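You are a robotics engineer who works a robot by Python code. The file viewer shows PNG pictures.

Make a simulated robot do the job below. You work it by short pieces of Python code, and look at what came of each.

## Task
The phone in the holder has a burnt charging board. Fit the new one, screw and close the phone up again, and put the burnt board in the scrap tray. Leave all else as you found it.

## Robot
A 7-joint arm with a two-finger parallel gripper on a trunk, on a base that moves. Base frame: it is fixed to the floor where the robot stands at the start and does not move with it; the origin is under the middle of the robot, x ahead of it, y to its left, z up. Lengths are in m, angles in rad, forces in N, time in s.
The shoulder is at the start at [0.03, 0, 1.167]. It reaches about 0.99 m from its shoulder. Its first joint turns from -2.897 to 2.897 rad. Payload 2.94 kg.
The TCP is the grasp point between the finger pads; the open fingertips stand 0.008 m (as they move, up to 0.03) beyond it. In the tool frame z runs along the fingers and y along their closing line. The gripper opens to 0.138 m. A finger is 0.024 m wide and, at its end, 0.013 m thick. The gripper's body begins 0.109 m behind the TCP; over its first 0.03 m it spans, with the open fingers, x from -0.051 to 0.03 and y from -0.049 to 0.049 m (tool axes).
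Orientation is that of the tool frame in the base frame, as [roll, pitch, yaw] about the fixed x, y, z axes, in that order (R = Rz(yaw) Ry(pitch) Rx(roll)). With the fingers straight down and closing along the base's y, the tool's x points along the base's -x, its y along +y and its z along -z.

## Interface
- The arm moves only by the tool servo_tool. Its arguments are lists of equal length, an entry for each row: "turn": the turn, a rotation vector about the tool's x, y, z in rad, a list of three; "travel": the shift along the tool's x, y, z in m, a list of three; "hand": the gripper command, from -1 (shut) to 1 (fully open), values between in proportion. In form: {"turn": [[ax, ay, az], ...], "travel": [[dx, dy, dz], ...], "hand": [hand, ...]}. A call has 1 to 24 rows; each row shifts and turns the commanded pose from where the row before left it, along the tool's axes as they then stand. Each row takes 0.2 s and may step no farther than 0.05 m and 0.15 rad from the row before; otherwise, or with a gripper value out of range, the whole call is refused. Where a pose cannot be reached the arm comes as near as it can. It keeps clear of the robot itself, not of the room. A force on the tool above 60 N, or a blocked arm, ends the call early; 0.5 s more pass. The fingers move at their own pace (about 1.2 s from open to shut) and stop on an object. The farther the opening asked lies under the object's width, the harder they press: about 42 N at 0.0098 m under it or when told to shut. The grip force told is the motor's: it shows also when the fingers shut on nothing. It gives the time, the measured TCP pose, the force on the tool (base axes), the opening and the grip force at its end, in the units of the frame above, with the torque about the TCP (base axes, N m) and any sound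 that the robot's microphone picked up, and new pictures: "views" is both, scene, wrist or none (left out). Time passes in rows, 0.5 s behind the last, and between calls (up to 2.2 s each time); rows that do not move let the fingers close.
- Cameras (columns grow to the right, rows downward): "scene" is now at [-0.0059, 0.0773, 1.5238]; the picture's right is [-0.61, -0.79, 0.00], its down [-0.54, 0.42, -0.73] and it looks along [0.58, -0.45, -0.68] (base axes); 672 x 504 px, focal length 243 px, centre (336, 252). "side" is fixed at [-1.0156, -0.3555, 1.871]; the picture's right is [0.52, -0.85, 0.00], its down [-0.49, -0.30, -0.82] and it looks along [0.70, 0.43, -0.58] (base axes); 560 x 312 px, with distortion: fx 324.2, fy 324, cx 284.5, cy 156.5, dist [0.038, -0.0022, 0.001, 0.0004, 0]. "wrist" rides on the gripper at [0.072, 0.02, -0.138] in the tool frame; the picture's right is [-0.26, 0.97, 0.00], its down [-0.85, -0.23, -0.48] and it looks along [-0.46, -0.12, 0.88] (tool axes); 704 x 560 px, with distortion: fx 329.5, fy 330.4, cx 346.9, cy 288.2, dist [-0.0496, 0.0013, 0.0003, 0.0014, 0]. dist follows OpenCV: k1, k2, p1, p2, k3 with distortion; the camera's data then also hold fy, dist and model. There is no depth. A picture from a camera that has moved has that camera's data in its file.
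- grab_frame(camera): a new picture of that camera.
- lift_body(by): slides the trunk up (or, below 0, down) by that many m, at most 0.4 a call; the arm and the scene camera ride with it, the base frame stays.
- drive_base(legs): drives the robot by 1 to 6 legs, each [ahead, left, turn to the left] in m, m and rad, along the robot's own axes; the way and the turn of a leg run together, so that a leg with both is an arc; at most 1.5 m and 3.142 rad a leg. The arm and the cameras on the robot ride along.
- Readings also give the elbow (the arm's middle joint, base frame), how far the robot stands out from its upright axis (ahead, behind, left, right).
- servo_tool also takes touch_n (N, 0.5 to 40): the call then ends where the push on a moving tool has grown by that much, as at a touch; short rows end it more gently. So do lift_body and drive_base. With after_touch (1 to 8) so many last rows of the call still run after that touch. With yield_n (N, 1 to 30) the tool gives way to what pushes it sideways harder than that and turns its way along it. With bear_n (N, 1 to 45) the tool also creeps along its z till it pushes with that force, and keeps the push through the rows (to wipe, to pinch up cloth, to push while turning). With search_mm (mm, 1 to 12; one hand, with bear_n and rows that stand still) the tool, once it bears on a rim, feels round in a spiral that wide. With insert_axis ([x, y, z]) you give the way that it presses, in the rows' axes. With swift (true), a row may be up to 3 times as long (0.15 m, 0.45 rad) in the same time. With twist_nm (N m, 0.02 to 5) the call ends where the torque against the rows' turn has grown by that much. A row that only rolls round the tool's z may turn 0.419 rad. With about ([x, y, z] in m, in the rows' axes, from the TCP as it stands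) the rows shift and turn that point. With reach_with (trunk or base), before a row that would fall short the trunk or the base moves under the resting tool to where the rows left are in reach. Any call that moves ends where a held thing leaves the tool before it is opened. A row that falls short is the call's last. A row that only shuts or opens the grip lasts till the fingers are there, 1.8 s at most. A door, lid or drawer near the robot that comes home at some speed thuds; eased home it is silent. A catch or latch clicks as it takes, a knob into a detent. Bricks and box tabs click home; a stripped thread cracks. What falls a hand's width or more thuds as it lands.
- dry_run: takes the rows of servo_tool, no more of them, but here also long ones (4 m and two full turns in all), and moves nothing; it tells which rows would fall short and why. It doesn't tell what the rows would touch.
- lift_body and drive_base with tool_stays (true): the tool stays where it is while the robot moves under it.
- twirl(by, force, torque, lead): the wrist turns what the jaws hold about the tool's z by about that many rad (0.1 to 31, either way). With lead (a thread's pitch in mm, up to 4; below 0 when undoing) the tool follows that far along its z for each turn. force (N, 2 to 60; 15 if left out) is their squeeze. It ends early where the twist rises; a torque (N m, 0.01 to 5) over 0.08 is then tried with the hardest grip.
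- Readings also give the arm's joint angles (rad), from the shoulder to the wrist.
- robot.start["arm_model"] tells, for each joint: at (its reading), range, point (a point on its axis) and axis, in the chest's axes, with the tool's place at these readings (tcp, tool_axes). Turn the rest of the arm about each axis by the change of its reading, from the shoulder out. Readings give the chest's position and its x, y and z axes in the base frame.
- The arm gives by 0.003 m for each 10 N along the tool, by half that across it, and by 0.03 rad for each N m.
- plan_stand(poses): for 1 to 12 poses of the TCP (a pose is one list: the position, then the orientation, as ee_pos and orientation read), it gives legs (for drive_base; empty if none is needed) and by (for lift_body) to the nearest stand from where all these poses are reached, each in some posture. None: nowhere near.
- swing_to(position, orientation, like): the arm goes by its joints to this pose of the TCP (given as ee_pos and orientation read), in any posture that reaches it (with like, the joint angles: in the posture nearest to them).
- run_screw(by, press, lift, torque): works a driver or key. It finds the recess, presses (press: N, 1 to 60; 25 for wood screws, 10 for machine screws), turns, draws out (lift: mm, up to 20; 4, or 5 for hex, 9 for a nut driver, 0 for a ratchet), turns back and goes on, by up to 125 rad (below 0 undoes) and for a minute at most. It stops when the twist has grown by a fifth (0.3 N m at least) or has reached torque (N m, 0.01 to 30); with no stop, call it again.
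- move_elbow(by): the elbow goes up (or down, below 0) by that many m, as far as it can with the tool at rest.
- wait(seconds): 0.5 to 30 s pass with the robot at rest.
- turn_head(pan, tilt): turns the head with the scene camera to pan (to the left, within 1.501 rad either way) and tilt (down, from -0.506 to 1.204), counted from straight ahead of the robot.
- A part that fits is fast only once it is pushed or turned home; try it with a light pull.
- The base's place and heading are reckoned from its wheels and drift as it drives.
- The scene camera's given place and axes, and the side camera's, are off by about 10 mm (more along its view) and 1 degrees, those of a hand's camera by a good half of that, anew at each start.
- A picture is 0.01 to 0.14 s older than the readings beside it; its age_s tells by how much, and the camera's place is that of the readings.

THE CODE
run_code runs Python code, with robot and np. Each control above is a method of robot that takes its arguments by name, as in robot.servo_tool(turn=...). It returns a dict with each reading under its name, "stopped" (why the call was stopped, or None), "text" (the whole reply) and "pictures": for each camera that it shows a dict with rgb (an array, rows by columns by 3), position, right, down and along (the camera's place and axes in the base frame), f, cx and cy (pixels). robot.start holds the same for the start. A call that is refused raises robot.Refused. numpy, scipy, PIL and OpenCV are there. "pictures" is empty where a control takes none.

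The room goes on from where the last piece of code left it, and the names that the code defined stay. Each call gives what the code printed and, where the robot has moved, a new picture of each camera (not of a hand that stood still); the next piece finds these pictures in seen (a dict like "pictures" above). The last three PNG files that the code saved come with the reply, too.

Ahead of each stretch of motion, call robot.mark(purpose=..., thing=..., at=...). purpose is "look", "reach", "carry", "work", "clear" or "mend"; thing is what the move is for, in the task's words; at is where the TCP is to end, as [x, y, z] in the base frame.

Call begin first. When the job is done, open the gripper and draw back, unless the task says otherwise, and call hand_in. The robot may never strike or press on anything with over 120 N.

Request:
begin()

```text
The code runs in /workdir/runs/start0.
clock: 0.0
ee_pos: [0.1677, -0.4196, 1.0414]
orientation: [3.141, 0.001, 3.141]
wrist_force: [-0.2, -0.3, -0.2]
torque: [0.02, 0.01, 0.06]
width: 0.138
finger_force: 0.1
joint angles: [1.19, 0.314, -0.072, 1.911, 0.028, 0.916, -1.274]
elbow: [0.0823, -0.1356, 1.5001]
trunk travel left (down, up): [-0.387, 0.066]
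robot x, y, heading: [-0.0035, 0.0006, 0.0]
stands out: [0.283, 0.283, 0.283, 0.513]
chest position: [0.0013, 0.0001, 1.1673]
chest axes: [[1.0, 0.0, 0.0], [0.0, 1.0, 0.0], [0.0, 0.0, 1.0]]
head pan, tilt: [-0.661, 0.749]
at 0 s; pictures: scene, wrist, side
```

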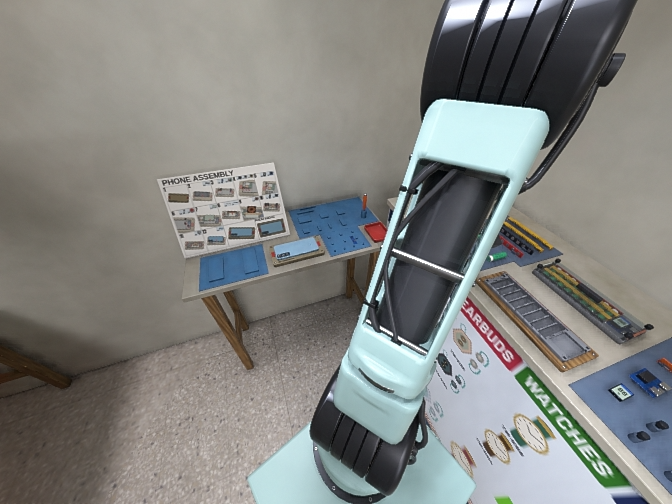

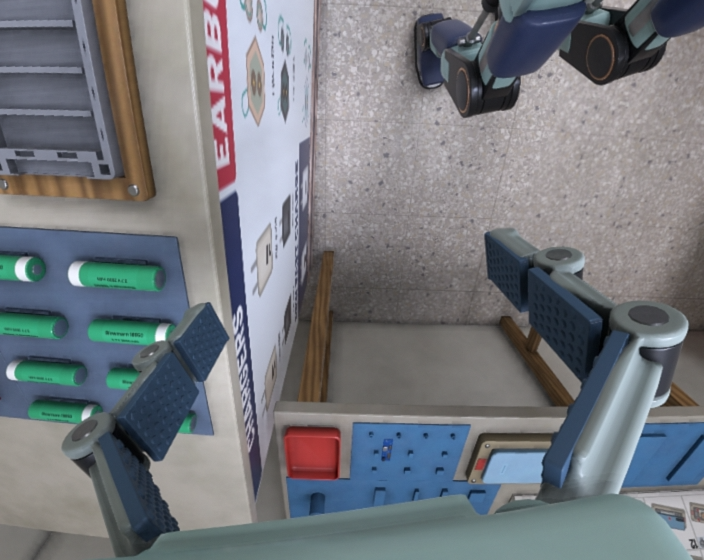

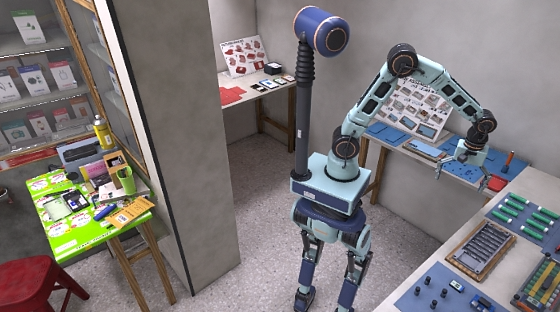

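```python
import numpy as np, cv2
from PIL import Image
s=robot.start
print(s.keys())
for k,v in s.items():
    if k not in('pictures',): print(k,v)
for k,p in s['pictures'].items():
    print(k,{a:b for a,b in p.items() if a!='rgb'})
def crop(p,box,sc,name):
    im=Image.fromarray(p['rgb']).crop(box)
    im=im.resize((int(im.width*sc),int(im.height*sc)),Image.LANCZOS); im.save(name)
crop(s['pictures']['scene'],(140,140,420,320),4,'a.png')
crop(s['pictures']['wrist'],(260,390,704,560),3,'b.png')
crop(s['pictures']['side'],(340,60,560,220),5,'c.png')
```

```text
dict_keys(['stopped', 'text', 'clock', 'ee_pos', 'orientation', 'wrist_force', 'torque', 'width', 'finger_force', 'joint angles', 'elbow', 'trunk travel left (down, up)', 'robot x, y, heading', 'stands out', 'chest position', 'chest axes', 'head pan, tilt', 'pictures', 'arm_model'])
stopped None
text clock: 0.0
ee_pos: [0.1677, -0.4196, 1.0414]
orientation: [3.141, 0.001, 3.141]
wrist_force: [-0.2, -0.3, -0.2]
torque: [0.02, 0.01, 0.06]
width: 0.138
finger_force: 0.1
joint angles: [1.19, 0.314, -0.072, 1.911, 0.028, 0.916, -1.274]
elbow: [0.0823, -0.1356, 1.5001]
trunk travel left (down, up): [-0.387, 0.066]
robot x, y, heading: [-0.0035, 0.0006, 0.0]
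stands out: [0.283, 0.283, 0.283, 0.513]
chest position: [0.0013, 0.0001, 1.1673]
chest axes: [[1.0, 0.0, 0.0], [0.0, 1.0, 0.0], [0.0, 0.0, 1.0]]
head pan, tilt: [-0.661, 0.749]
clock 0.0
ee_pos [0.1677, -0.4196, 1.0414]
orientation [3.141, 0.001, 3.141]
wrist_force [-0.2, -0.3, -0.2]
torque [0.02, 0.01, 0.06]
width 0.138
finger_force 0.1
joint angles [1.19, 0.314, -0.072, 1.911, 0.028, 0.916, -1.274]
elbow [0.0823, -0.1356, 1.5001]
trunk travel left (down, up) [-0.387, 0.066]
robot x, y, heading [-0.0035, 0.0006, 0.0]
stands out [0.283, 0.283, 0.283, 0.513]
chest position [0.0013, 0.0001, 1.1673]
chest axes [[1.0, 0.0, 0.0], [0.0, 1.0, 0.0], [0.0, 0.0, 1.0]]
head pan, tilt [-0.661, 0.749]
arm_model {'at': [1.18944, 0.31468, -0.07173, 1.91061, 0.02793, 0.91717, -1.27461], 'range': [[-2.86234, 2.86234], [-1.46608, 2.05949], [-2.56563, 2.56563], [0.03491, 2.56563], [-2.86234, 2.86234], [-2.00713, 2.00713], [-3.00197, 3.00197]], 'point': [[0.03, 0.0, -0.14], [0.03, 0.0, 0.0], [0.0424, -0.031, 0.1027], [0.0813, -0.1345, 0.3318], [0.1142, -0.2391, 0.2908], [0.1694, -0.4198, 0.146], [0.1694, -0.4198, 0.076]], 'axis': [[0.0, 0.0, -1.0], [0.9282, 0.3722, 0.0], [0.1152, -0.2874, 0.9509], [0.9511, 0.308, -0.0222], [0.2317, -0.7593, -0.6082], [0.9565, 0.2918, 0.0], [0.0, 0.0, -1.0]], 'slides': [False, False, False, False, False, False, False], 'tcp': [0.1694, -0.4198, -0.126], 'tool_axes': [[-1.0, 0.0, 0.0], [0.0, 1.0, 0.0], [0.0, 0.0, -1.0]]}
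scene {'position': array([-0.0059,  0.0773,  1.5238]), 'right': array([-0.615 , -0.7886,  0.    ]), 'down': array([-0.5371,  0.4189, -0.7321]), 'along': array([ 0.5773, -0.4502, -0.6812]), 'f': 243.1, 'cx': 336.0, 'cy': 252.0, 'age_s': 0.099}
wrist {'position': array([ 0.0991, -0.4011,  1.1784]), 'right': array([ 2.619e-01,  9.651e-01, -2.000e-04]), 'down': array([ 0.8487, -0.2303,  0.4762]), 'along': array([ 0.4595, -0.1249, -0.8794]), 'f': 329.5, 'cx': 346.9, 'cy': 288.2, 'fy': 330.4, 'dist': array([-0.0496,  0.0013,  0.0003,  0.0014,  0.    ]), 'model': 'radial', 'age_s': 0.131}
side {'position': array([-1.0156, -0.3555,  1.871 ]), 'right': array([ 0.5215, -0.8532,  0.    ]), 'down': array([-0.4925, -0.301 , -0.8166]), 'along': array([ 0.6967,  0.4259, -0.5772]), 'f': 324.2, 'cx': 284.5, 'cy': 156.5, 'fy': 324.0, 'dist': array([ 0.038 , -0.0022,  0.001 ,  0.0004,  0.    ]), 'model': 'radial', 'age_s': 0.123}
at 0 s; pictures: a.png, b.png, c.png
```

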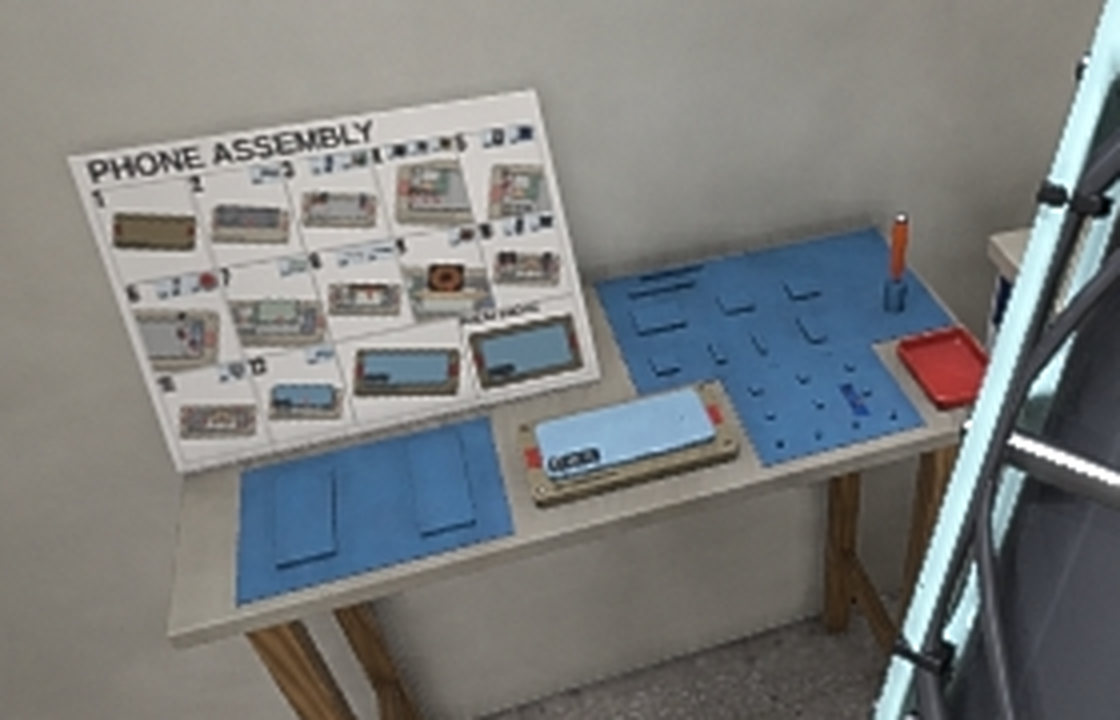

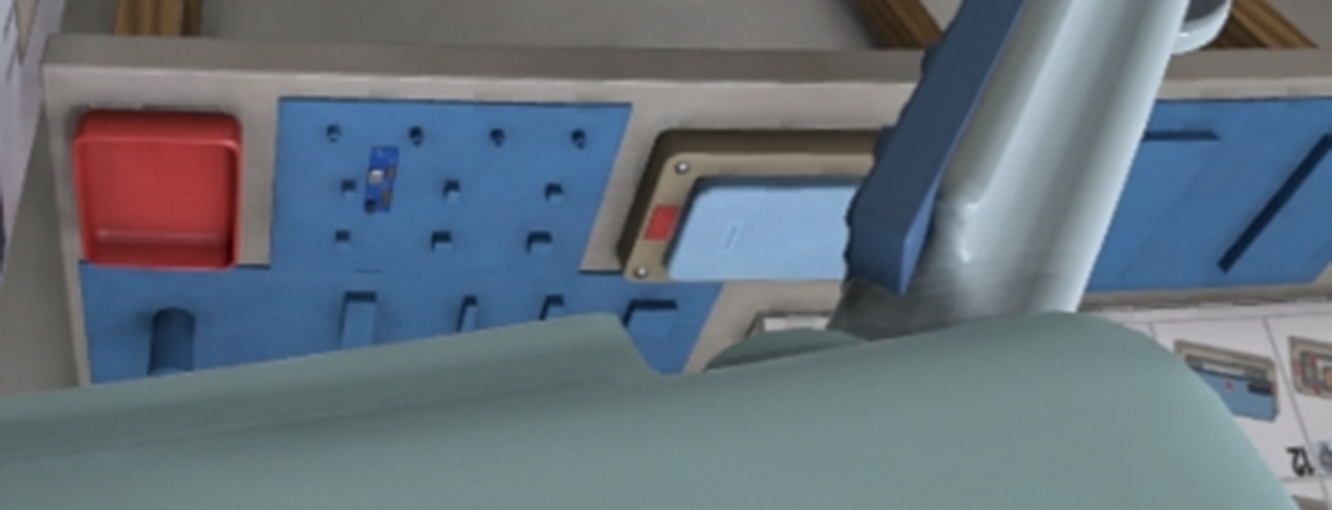

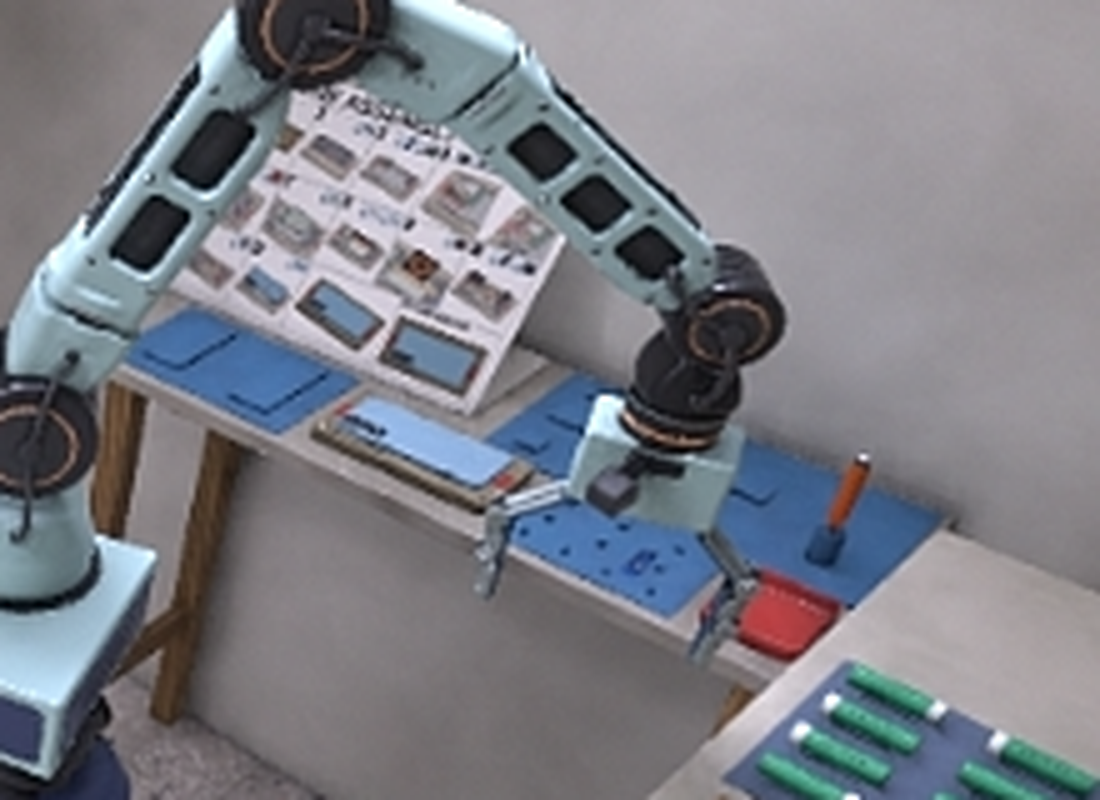

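```python
from scipy.spatial.transform import Rotation as Rot
def K(p): return np.array([[p['f'],0,p['cx']],[0,p.get('fy',p['f']),p['cy']],[0,0,1.]])
def D(p): return np.array(p.get('dist',np.zeros(5)),float)
def Rc(p): return np.array([p['right'],p['down'],p['along']],float).T
def ray(p,u,v):
    x=cv2.undistortPoints(np.array([[[u,v]]],float),K(p),D(p))[0,0]
    d=Rc(p)@np.array([x[0],x[1],1]); return np.array(p['position'],float),d/np.linalg.norm(d)
def tri(obs):
    A=np.zeros((3,3));b=np.zeros(3);rs=[]
    for p,u,v in obs:
        o,d=ray(p,u,v);M=np.eye(3)-np.outer(d,d);A+=M;b+=M@o;rs.append((o,M))
    x=np.linalg.solve(A,b);return x,[round(float(np.linalg.norm(M@(x-o))),4) for o,M in rs]
def onz(p,u,v,z):
    o,d=ray(p,u,v);return o+d*(z-o[2])/d[2]
def proj(p,X):
    X=np.atleast_2d(np.array(X,float));c=(X-np.array(p['position']))@Rc(p)
    return cv2.projectPoints(c,np.zeros(3),np.zeros(3),K(p),D(p))[0].reshape(-1,2)
np.set_printoptions(precision=4,suppress=True,linewidth=150)
P0=s['pictures'];sc,wr,sd=P0['scene'],P0['wrist'],P0['side']
def a(x,y):return (sc,140+x/4,140+y/4)
def b(x,y):return (wr,260+x/3,390+y/3)
def c(x,y):return (sd,340+x/5,60+y/5)
print('board',tri([a(853,400),b(380,180),c(641,562)]))
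print('red R',tri([a(714,414),b(661,222),c(507,481)]))
print('red L',tri([a(533,458),c(346,410)]))
print('tray',tri([a(945,368),b(160,190),c(775,612)]))
print('driver top',tri([a(901,217),c(863,458)]))
print('driver base',tri([a(894,305),b(173,320),c(822,558)]))
print('mat corner',tri([a(922,426),b(280,99),c(672,615)]))
print('poster br',tri([a(598,380),c(470,415)]))
print('poster tr',tri([a(535,90),c(570,200)]))
for n,q in dict(tableFL=(168,640),matFL=(238,603),matFR=(513,533),posterBL=(178,470),m=(878,228)).items(): print(n,onz(*a(*q),0.75))
```

```text
board (array([ 0.5696, -0.4645,  0.8548]), [0.0045, 0.007, 0.0027])
red R (array([ 0.6288, -0.3266,  0.8675]), [0.0051, 0.0075, 0.0029])
red L (array([ 0.6778, -0.1485,  0.8762]), [0.0027, 0.0027])
tray (array([ 0.5493, -0.5804,  0.8546]), [0.0044, 0.0081, 0.0037])
driver top (array([ 0.6631, -0.6066,  0.9831]), [0.0023, 0.0023])
driver base (array([ 0.6703, -0.6138,  0.8551]), [0.0071, 0.0092, 0.0023])
mat corner (array([ 0.4996, -0.4998,  0.8503]), [0.0028, 0.0065, 0.0038])
poster br (array([ 0.7612, -0.2665,  0.8624]), [0.0014, 0.0014])
poster tr (array([ 0.8434, -0.2918,  1.1242]), [0.0226, 0.0226])
tableFL [0.8008 0.2011 0.75  ]
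matFL [0.8058 0.1349 0.75  ]
matFR [ 0.7228 -0.1239  0.75  ]
posterBL [1.0459 0.1336 0.75  ]
m [ 0.9537 -0.8551  0.75  ]
at 0 s; pictures: none, as the robot has not moved
```

```python
TH=np.radians(-15.2)
def Rz(t): return Rot.from_euler('z',t).as_matrix()
B=Rz(TH)
def uv(x): return B.T@np.array(x,float)
def xy(x): return B@np.array(x,float)
x,r=tri([a(990,237),c(950,527)]);print('right table far corner',x,uv(x),r)
for q in [(200,0),(228,280),(256,520)]: print(uv(onz(wr,*q,x[2])))
for q in [(313,0),(311,250)]: print('floor',uv(onz(wr,*q,0)))
for q in [(45,65),(600,80),(1332,75)]: print('bench edge',uv(onz(*b(*q),0.85)))
for n,q in dict(tableFL=(168,640),matFL=(238,603),matFR=(513,533),matBR=(490,418),posterBL=(178,470),posterBR=(598,380),m=(878,228),pad1=(305,520),pad2=(441,482),h1=(537,507),h2=(737,460)).items(): print(n,uv(onz(*a(*q),0.85)))
def pose(u,v,z,yaw=0): return list(xy([u,v,z]))+[np.pi,0,np.pi+TH+yaw]
print(robot.plan_stand(poses=[pose(.69,-.05,.87),pose(.69,-.05,1.1),pose(.8,-.41,.96),pose(.8,-.41,1.1),pose(.7,.28,.87),pose(.68,-.41,.87)]))
```

```text
right table far corner [ 0.5958 -0.6784  0.968 ] [ 0.7528 -0.4985  0.968 ] [0.0015, 0.0015]
[ 0.1474 -0.4366  0.968 ]
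[ 0.308 -0.447  0.968]
[ 0.638  -0.4732  0.968 ]
floor [-0.0904 -0.4588  0.    ]
floor [ 0.6728 -0.4988  0.    ]
bench edge [ 0.5801 -0.4646  0.85  ]
bench edge [ 0.591  -0.1963  0.85  ]
bench edge [0.6033 0.197  0.85  ]
tableFL [0.6236 0.3612 0.85  ]
matFL [0.643  0.3068 0.85  ]
matFR [0.6323 0.0703 0.85  ]
matBR [0.8042 0.0604 0.85  ]
posterBL [0.845  0.3605 0.85  ]
posterBR [ 0.8222 -0.0607  0.85  ]
m [ 0.9933 -0.4913  0.85  ]
pad1 [0.7245 0.2478 0.85  ]
pad2 [0.7268 0.1221 0.85  ]
h1 [0.6568 0.0426 0.85  ]
h2 [ 0.6438 -0.1566  0.85  ]
{'stopped': None, 'text': 'legs: [[0.3, -0.225, 0.0]]\nby: 0.0', 'legs': [[0.3, -0.225, 0.0]], 'by': 0.0, 'pictures': {}}
at 0 s; pictures: scene, wrist, side
```

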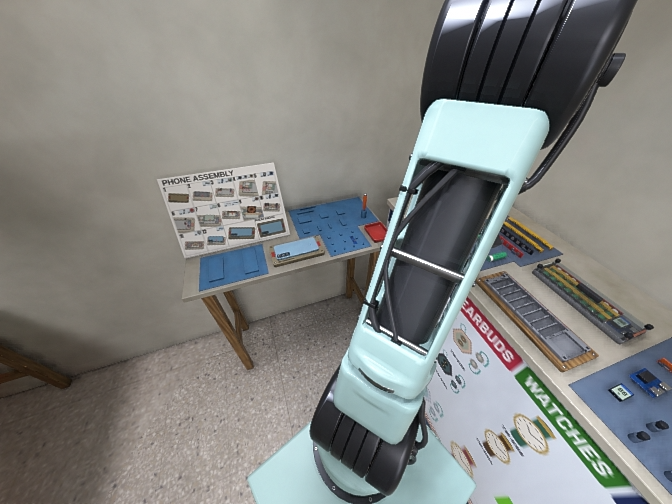

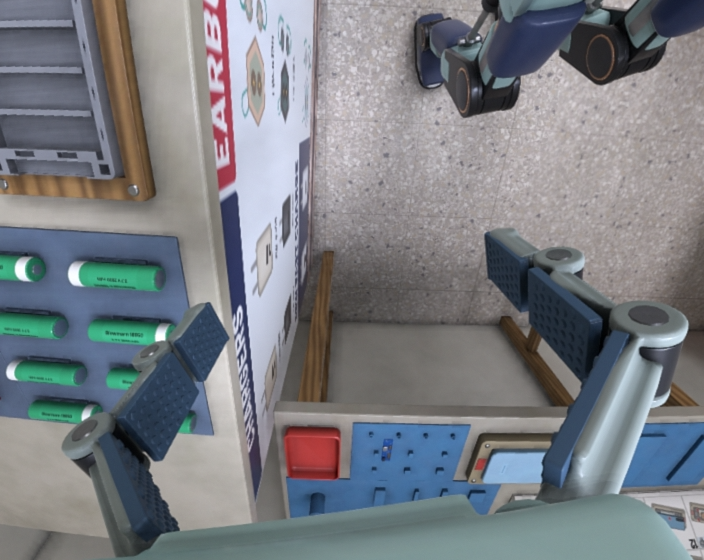

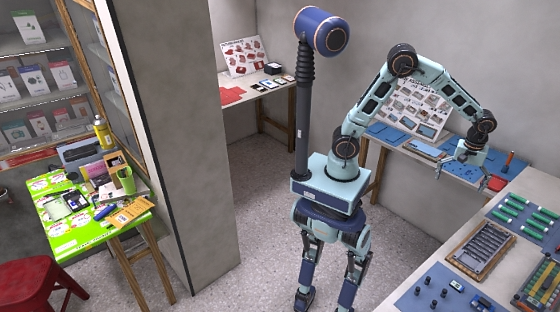

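```python
TH=np.radians(-17.7);B=Rz(TH)
last=s
def Rt(r=None):
    r=r or last; return Rot.from_euler('xyz',r['orientation']).as_matrix()
def Pt(r=None):
    r=r or last; return np.array(r['ee_pos'],float)
RC_T=Rt(s).T@Rc(wr); PC_T=Rt(s).T@(wr['position']-Pt(s)); print(RC_T,PC_T)
RD=np.diag([-1.,1,-1])
def Rdown(yaw=0): return B@Rz(yaw)@RD
def hand_of(w): return float(np.clip(w/0.138*2-1,-1,1))
HAND=1.0
def rows_from(poses,p0=None,R0=None):
    p=Pt() if p0 is None else p0; R=Rt() if R0 is None else R0; T=[];V=[]
    for q,Q in poses:
        V.append([float(x) for x in R.T@(q-p)]);T.append([float(x) for x in Rot.from_matrix(R.T@Q).as_rotvec()]);p,R=q,Q
    return T,V
def path(wps,step=0.04,rstep=0.13,p0=None,R0=None,nmin=1):
    """wps: list of (p,R[,hand]); returns poses and hands"""
    p=Pt() if p0 is None else p0; R=Rt() if R0 is None else R0; h=HAND; out=[];H=[]
    for w in wps:
        q=np.array(w[0],float);Q=R if w[1] is None else w[1];hh=w[2] if len(w)>2 and w[2] is not None else h
        st=w[3] if len(w)>3 else step
        rv=Rot.from_matrix(R.T@Q).as_rotvec()
        n=max(nmin,int(np.ceil(np.linalg.norm(q-p)/st-1e-9)),int(np.ceil(np.linalg.norm(rv)/rstep-1e-9)))
        for i in range(1,n+1):
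            out.append((p+(q-p)*i/n,R@Rot.from_rotvec(rv*i/n).as_matrix()));H.append(h+(hh-h)*i/n)
        p,R,h=q,Q,hh
    return out,H
def rep(r):
    R=B.T@Rt(r)@RD
    print('t',r['clock'],'stop:',r['stopped'],'| uvz',uv(r['ee_pos']),'rot',np.degrees(Rot.from_matrix(R).as_euler('xyz')).round(2),'F(uvz)',uv(r['wrist_force']).round(1),'T',uv(r['torque']).round(2),'w',r['width'],'ff',r['finger_force'])
    known=('clock','ee_pos','orientation','wrist_force','torque','width','finger_force','joint angles','elbow','trunk travel','robot x','stands out','chest','head pan')
    for l in r['text'].split('\n'):
        if not l.startswith(known): print('   >',l)
def go(wps,step=0.04,rstep=0.13,dry=False,**kw):
    global last,HAND
    ps,H=path(wps,step,rstep);T,V=rows_from(ps)
    if dry:
        for i in range(0,len(T),24): 
            if i==0: print(len(T),robot.dry_run(turn=T[:24],travel=V[:24],hand=H[:24])['text'])
        return
    for i in range(0,len(T),24):
        r=robot.servo_tool(turn=T[i:i+24],travel=V[i:i+24],hand=[float(x) for x in H[i:i+24]],**kw);last=r;HAND=H[min(i+23,len(H)-1)]
        rep(r)
        if r['stopped']: break
    return r
def cam_pose(pc,pitch_down,yaw=0):
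    al=np.array([np.cos(pitch_down),0,-np.sin(pitch_down)]);ri=np.array([0,1.,0]);dn=np.cross(al,ri)
    R=Rz(yaw)@np.array([ri,dn,al]).T@RC_T.T
    return np.array(pc)-R@PC_T,R
BASE=np.array([0.25,-0.05,0])
pl,Rl=cam_pose([0.62,0.18,1.09],np.radians(10));print(pl,Rl)
p_rob=pl-BASE+np.array([-0.0035,0.0006,0])
W=[(np.array([0.36,-0.22,1.06]),Rot.from_rotvec(Rot.from_matrix(Rl@Rt().T).as_rotvec()*0.35).as_matrix()@Rt()),(p_rob,Rl)]
go(W,step=0.045,dry=True)
```

```text
[[-0.2613 -0.8493 -0.4587]
 [ 0.9653 -0.2295 -0.1251]
 [ 0.001  -0.4755  0.8798]] [ 0.0685  0.0185 -0.1371]
[0.7715 0.1801 1.0605] [[-0.5992 -0.1631  0.7839]
 [-0.2613  0.9653  0.001 ]
 [-0.7568 -0.2043 -0.621 ]]
18 every row is in reach
at 0 s; pictures: scene, wrist, side
```

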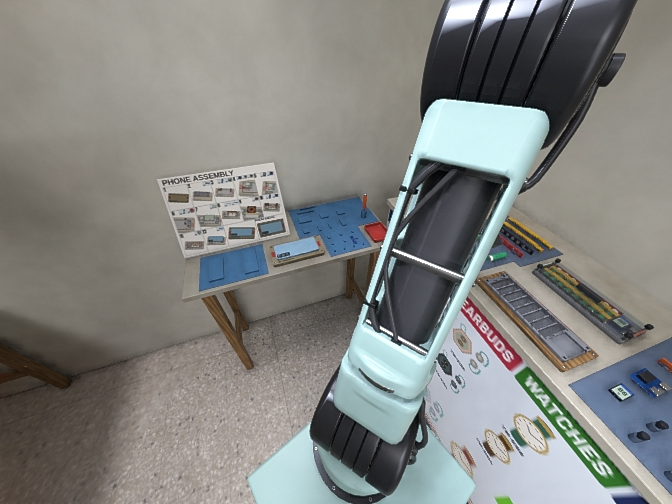

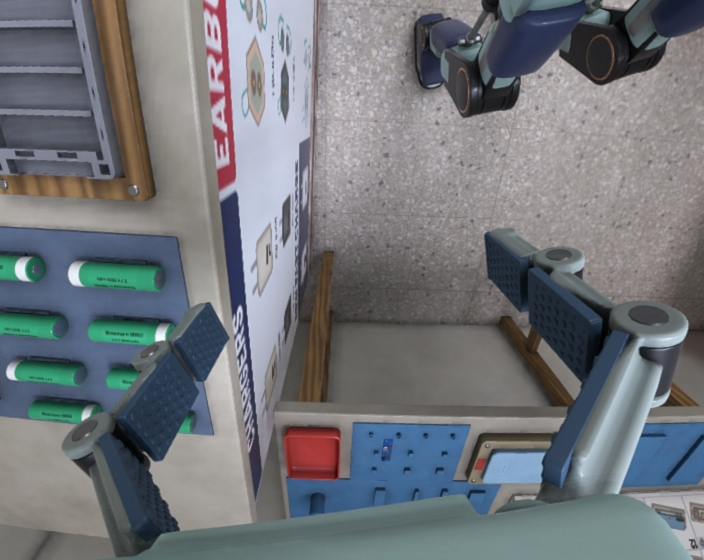

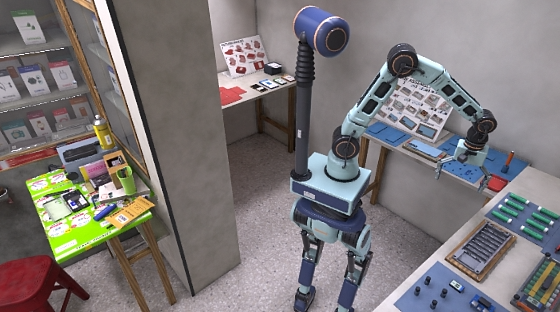

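```python
robot.mark(purpose='look',thing='phone assembly poster',at=[float(x) for x in p_rob])
r=go(W,step=0.045)
if not r['stopped']:
    d=xy(BASE)[:2]-np.array(r['robot x, y, heading'][:2]);t=TH
    M=np.array([[np.sin(t),-(1-np.cos(t))],[1-np.cos(t),np.sin(t)]])/t
    al=np.linalg.solve(M,d);print(al)
    robot.mark(purpose='reach',thing='phone bench',at=[float(x) for x in xy(pl)])
    r=robot.drive_base(legs=[[float(al[0]),float(al[1]),float(t)]]);last=r;print(r['text'])
```

```text
t 6.0 stop: None | uvz [0.4228 0.3775 1.0603] rot [-18.37 -49.05  41.23] F(uvz) [-1.   0.1  0. ] T [-0.01  0.03  0.03] w 0.138 ff 0.0
   > joints allow a turn about the tool's z of: [1.745, -5.061]
[ 0.2439 -0.0883]
clock: 8.1
ee_pos: [0.7993, -0.0573, 1.0594]
orientation: [-2.822, 0.855, -3.028]
wrist_force: [0.6, 0.3, 1.0]
torque: [-0.03, 0.0, 0.01]
width: 0.138
finger_force: 0.1
joint angles: [-0.216, 0.335, 0.536, 2.26, -1.874, 0.703, 2.053]
elbow: [0.4128, -0.1298, 1.4976]
trunk travel left (down, up): [-0.387, 0.067]
robot x, y, heading: [0.2376, -0.1251, -0.297]
stands out: [0.545, 0.283, 0.323, 0.283]
chest position: [0.2351, -0.1251, 1.1679]
chest axes: [[0.9555, -0.2949, -0.0001], [0.2949, 0.9555, 0.0], [0.0001, 0.0, 1.0]]
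head pan, tilt: [-0.661, 0.749]
at 8 s; pictures: scene, wrist, side
```

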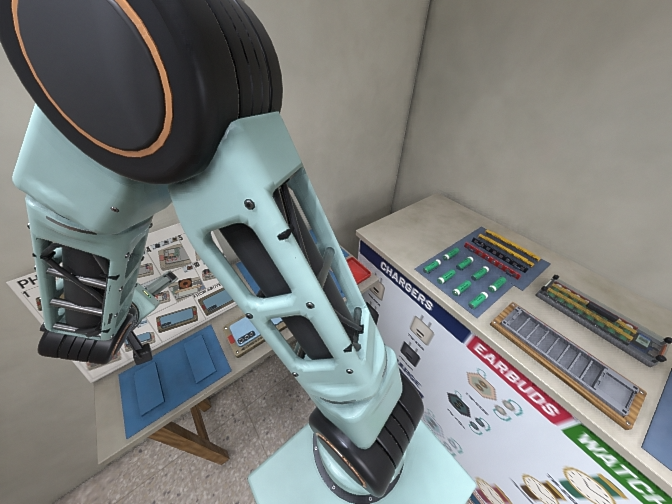

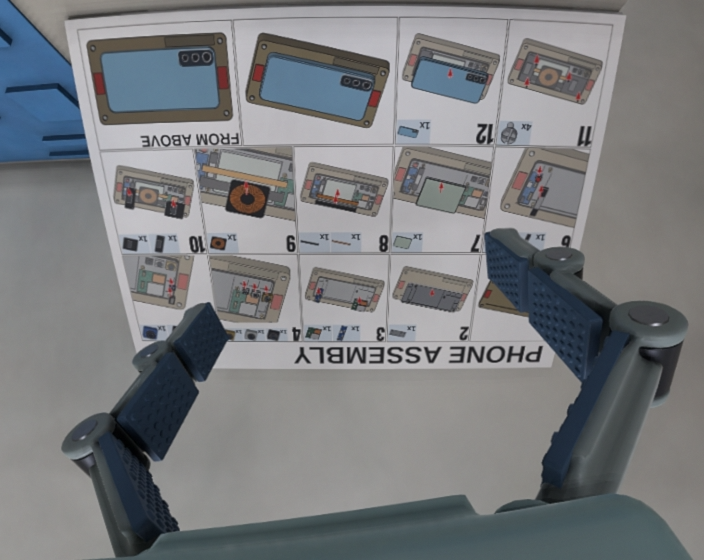

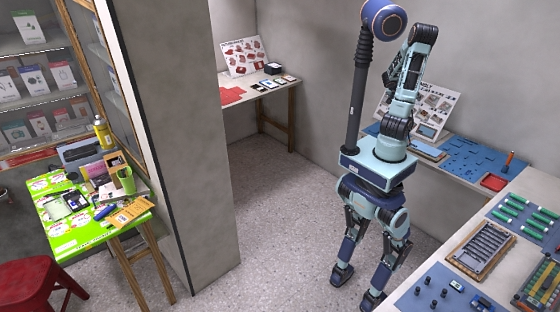

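```python
PP=seen['wrist']
def crop(p,box,sc,name,rot=0):
    im=Image.fromarray(p['rgb']).crop(box)
    im=im.resize((int(im.width*sc),int(im.height*sc)),Image.BICUBIC)
    if rot: im=im.rotate(rot,expand=True)
    im.save(name)
crop(PP,(290,140,610,350),4.5,'a.png',180)
crop(PP,(90,140,310,350),5.5,'b.png',180)
crop(PP,(380,10,630,155),5.5,'c.png',180)
```

```text
at 8 s; pictures: a.png, b.png, c.png
```

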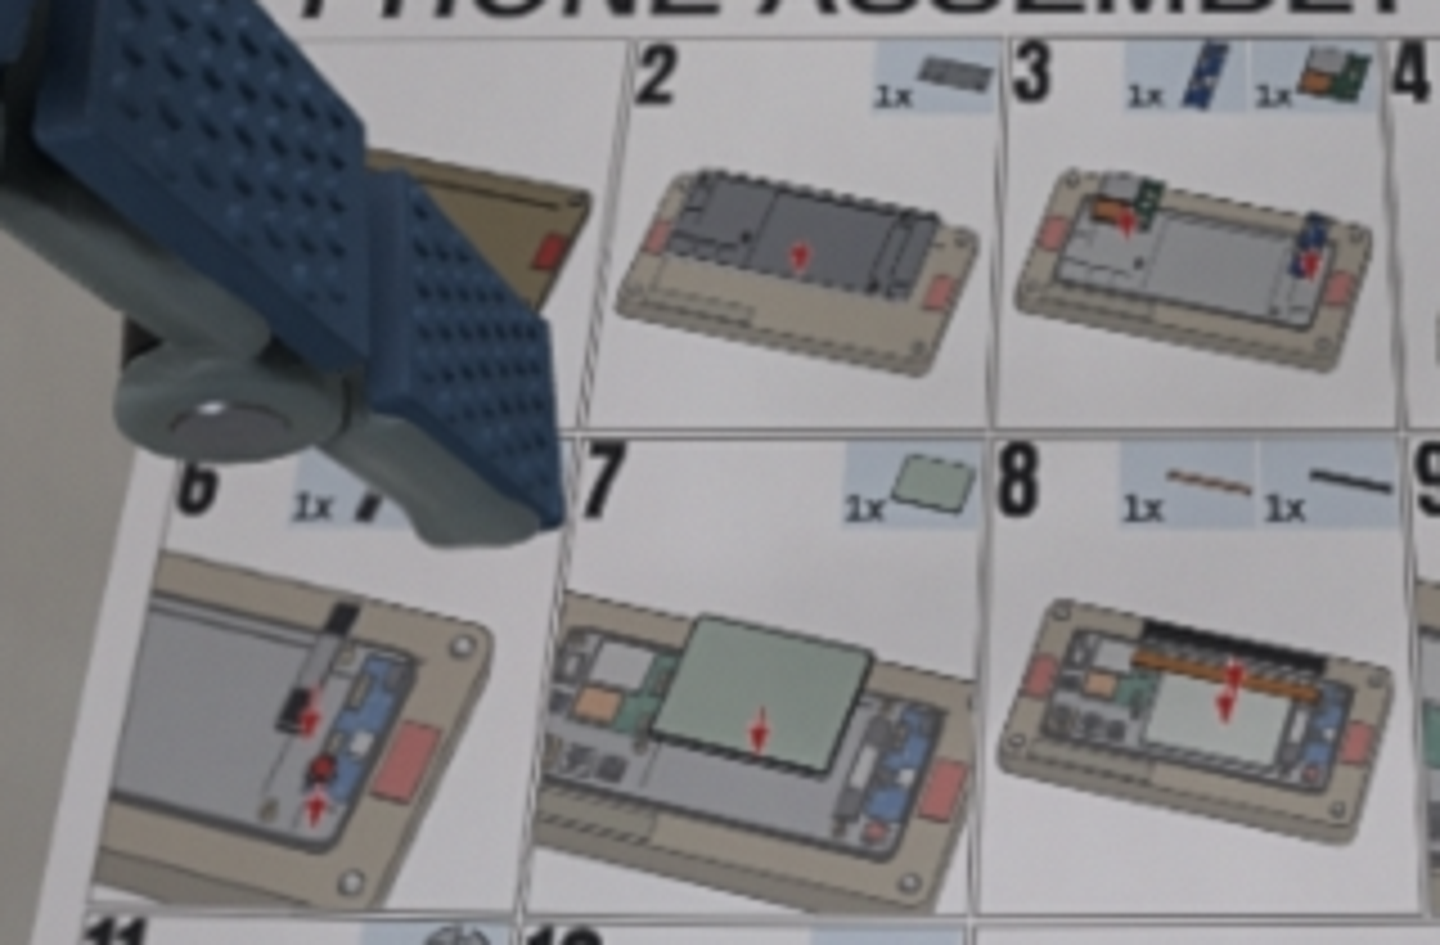

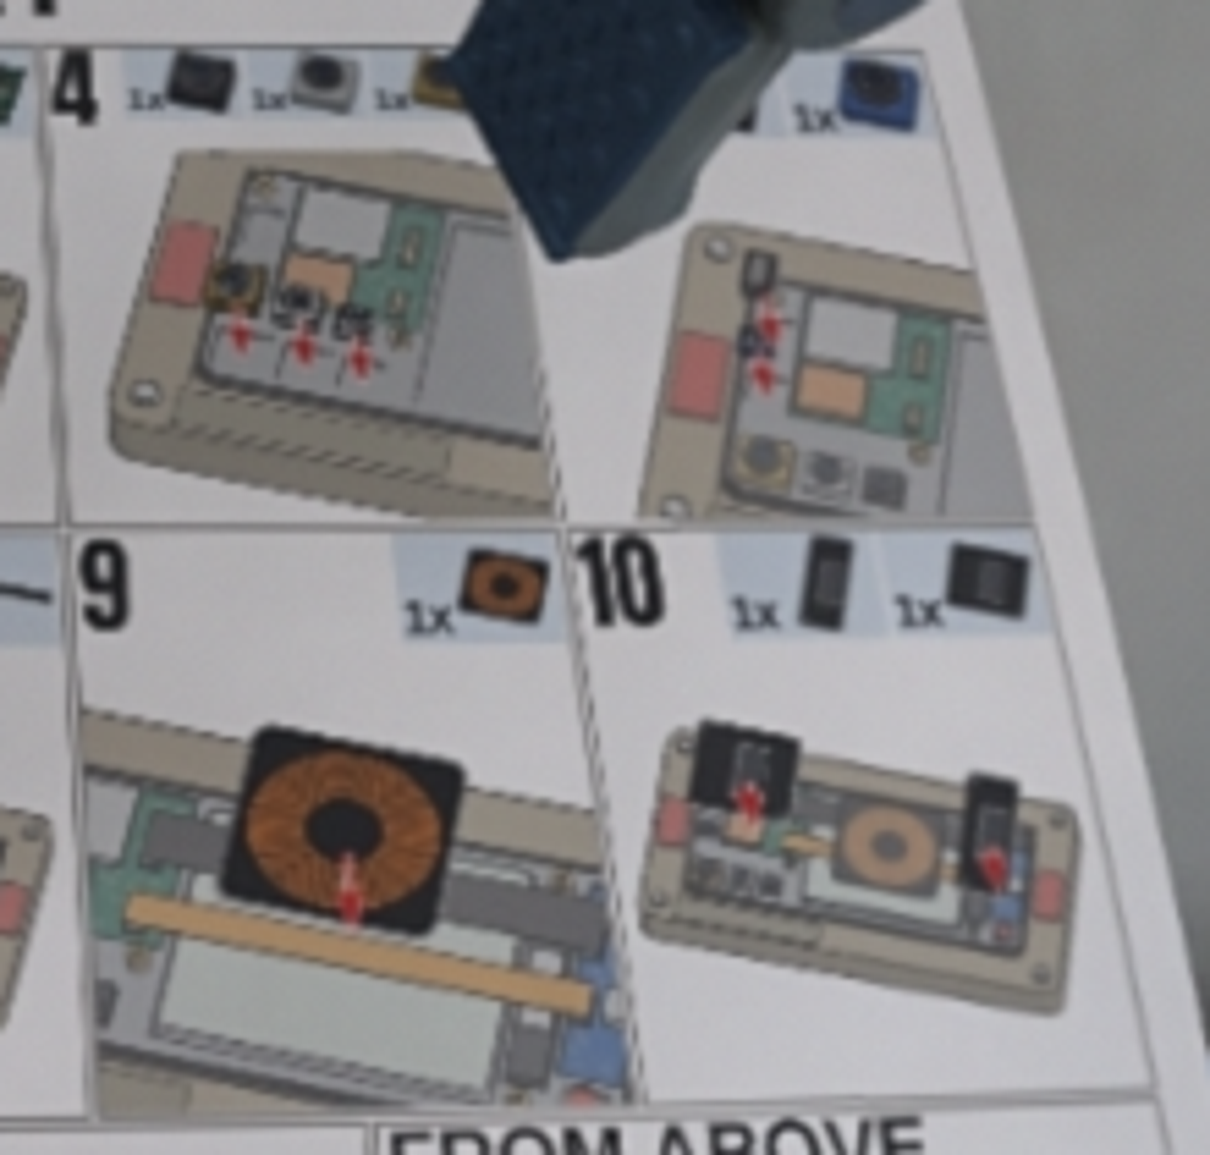

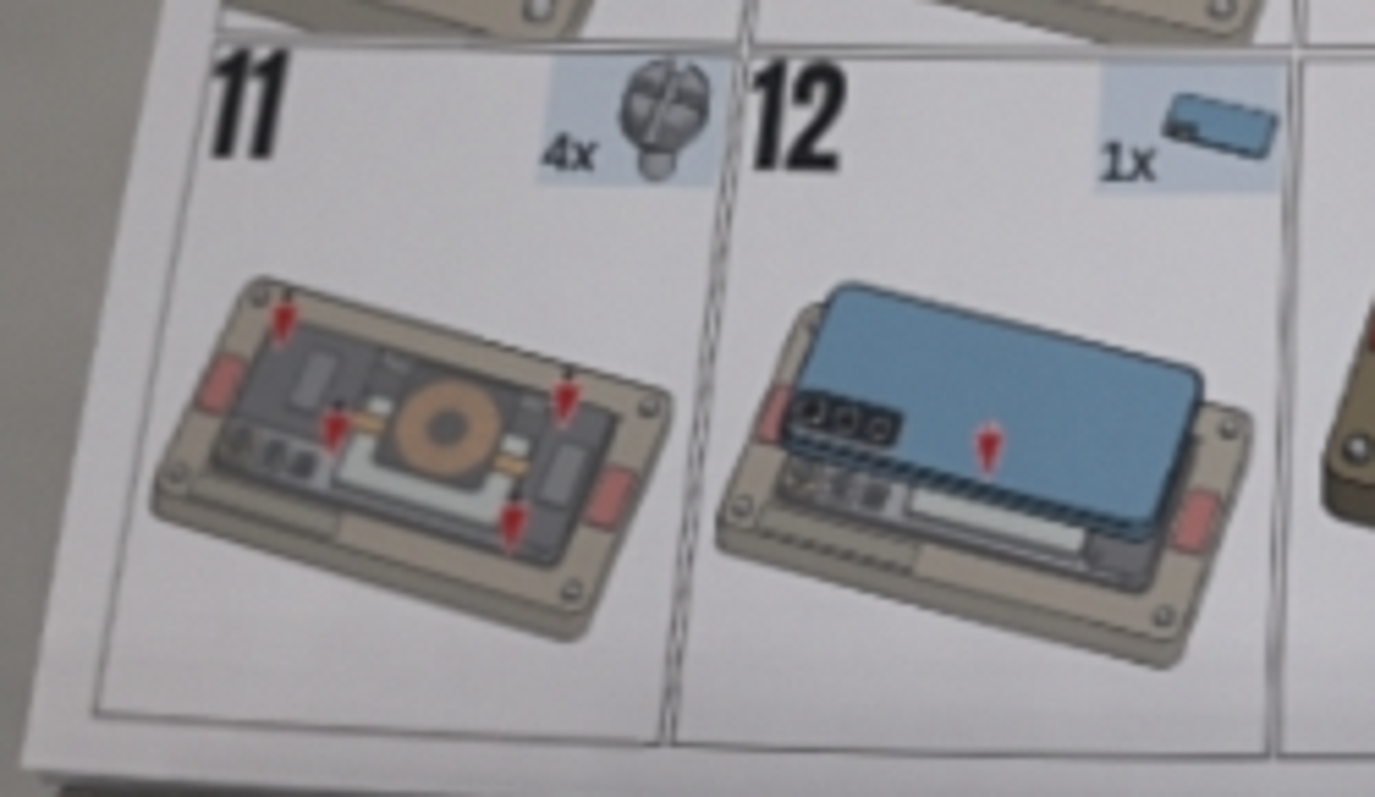

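```python
LOG=[]
def keep(p,r=None,name=None):
    r=r or last
    q=dict(p);q['Rt']=Rt(r);q['Pt']=Pt(r);q['w']=r['width'];q['name']=name;LOG.append(q);return len(LOG)-1
keep(PP,name='poster')
def snap(name=None):
    r=robot.grab_frame(camera='wrist');i=keep(r['pictures']['wrist'],name=name);print('snap',i,name);return LOG[i]
def UV(u,v,z): return xy([u,v,z])
W=[(UV(0.69,0.06,1.02),Rdown(np.radians(-10)))]
go(W,dry=True)
robot.mark(purpose='reach',thing='back cover',at=[float(x) for x in W[-1][0]])
go(W);print(last['joint angles'])
p=snap('over1');crop(p,(0,0,704,560),2,'a.png')
```

```text
8 every row is in reach
t 10.1 stop: None | uvz [0.6917 0.0598 1.0195] rot [ 0.21 -0.06 -9.89] F(uvz) [ 0.7 -0.1 -0.1] T [-0.03  0.    0.01] w 0.138 ff 0.1
   > joints allow a turn about the tool's z of: [2.618, -4.363]
[0.361, 0.347, 0.712, 2.042, -0.295, 0.852, 0.7]
snap 1 over1
at 10 s; pictures: scene, wrist, side, a.png
```

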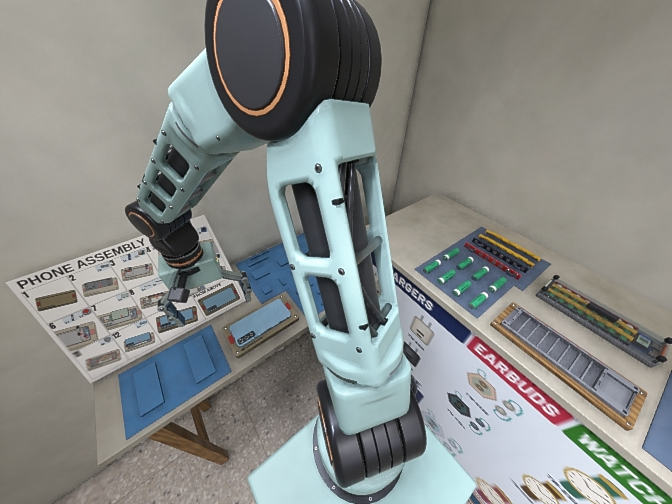

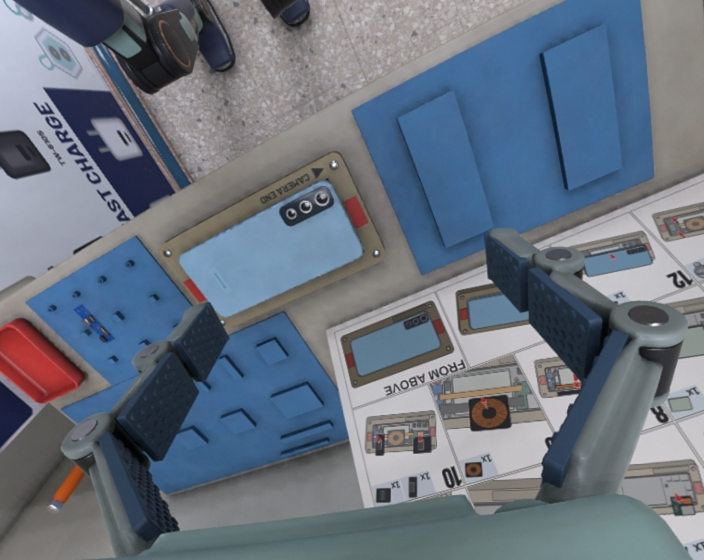

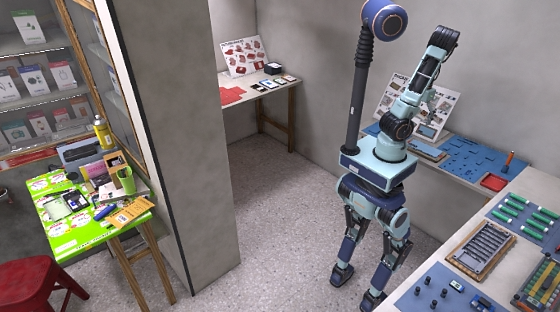

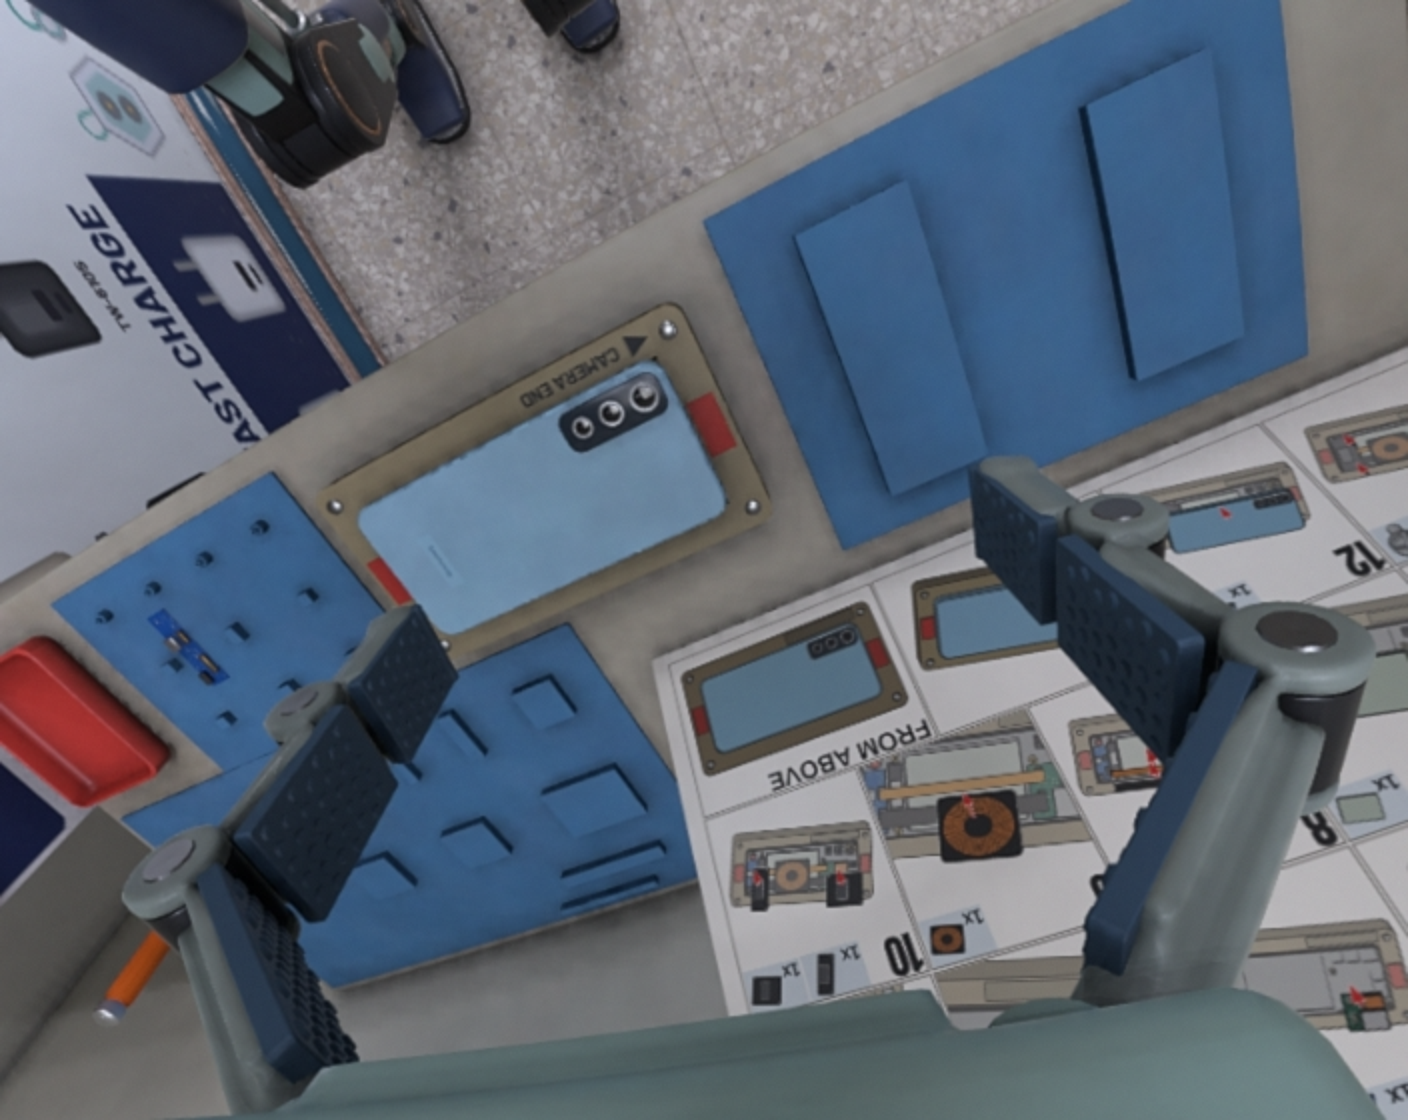

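```python
p=LOG[1]
for n,q in dict(s1=(668,327),s2=(752,507),s3=(335,506),s4=(445,645)).items(): print(n,uv(onz(p,q[0]/2,q[1]/2,0.867)))
for n,q in dict(c1=(662,357),c2=(732,512),c3=(353,513),c4=(440,637)).items(): print(n,uv(onz(p,q[0]/2,q[1]/2,0.873)))
W=[(UV(0.695,0.0,0.965),Rdown(np.radians(-55)),hand_of(0.12))]
robot.mark(purpose='reach',thing='back cover',at=[float(x) for x in W[-1][0]])
go(W);print(last['joint angles'])
p=snap('over2');crop(p,(0,0,704,560),2,'a.png')
```

```text
s1 [0.6542 0.0661 0.867 ]
s2 [0.7438 0.0666 0.867 ]
s3 [ 0.6579 -0.1136  0.867 ]
s4 [ 0.7468 -0.1118  0.867 ]
c1 [0.6632 0.0591 0.873 ]
c2 [0.7397 0.0577 0.873 ]
c3 [ 0.6638 -0.1039  0.873 ]
c4 [ 0.739  -0.1071  0.873 ]
t 11.9 stop: None | uvz [ 0.6948 -0.0005  0.9651] rot [ -0.21   0.06 -55.04] F(uvz) [ 0.3 -0.3  0.3] T [ 0.02 -0.02  0.  ] w 0.1199 ff 0.1
   > joints allow a turn about the tool's z of: [2.793, -5.061]
[0.307, 0.407, 0.483, 2.105, -0.29, 0.698, 1.337]
snap 2 over2
at 12 s; pictures: scene, wrist, side, a.png
```

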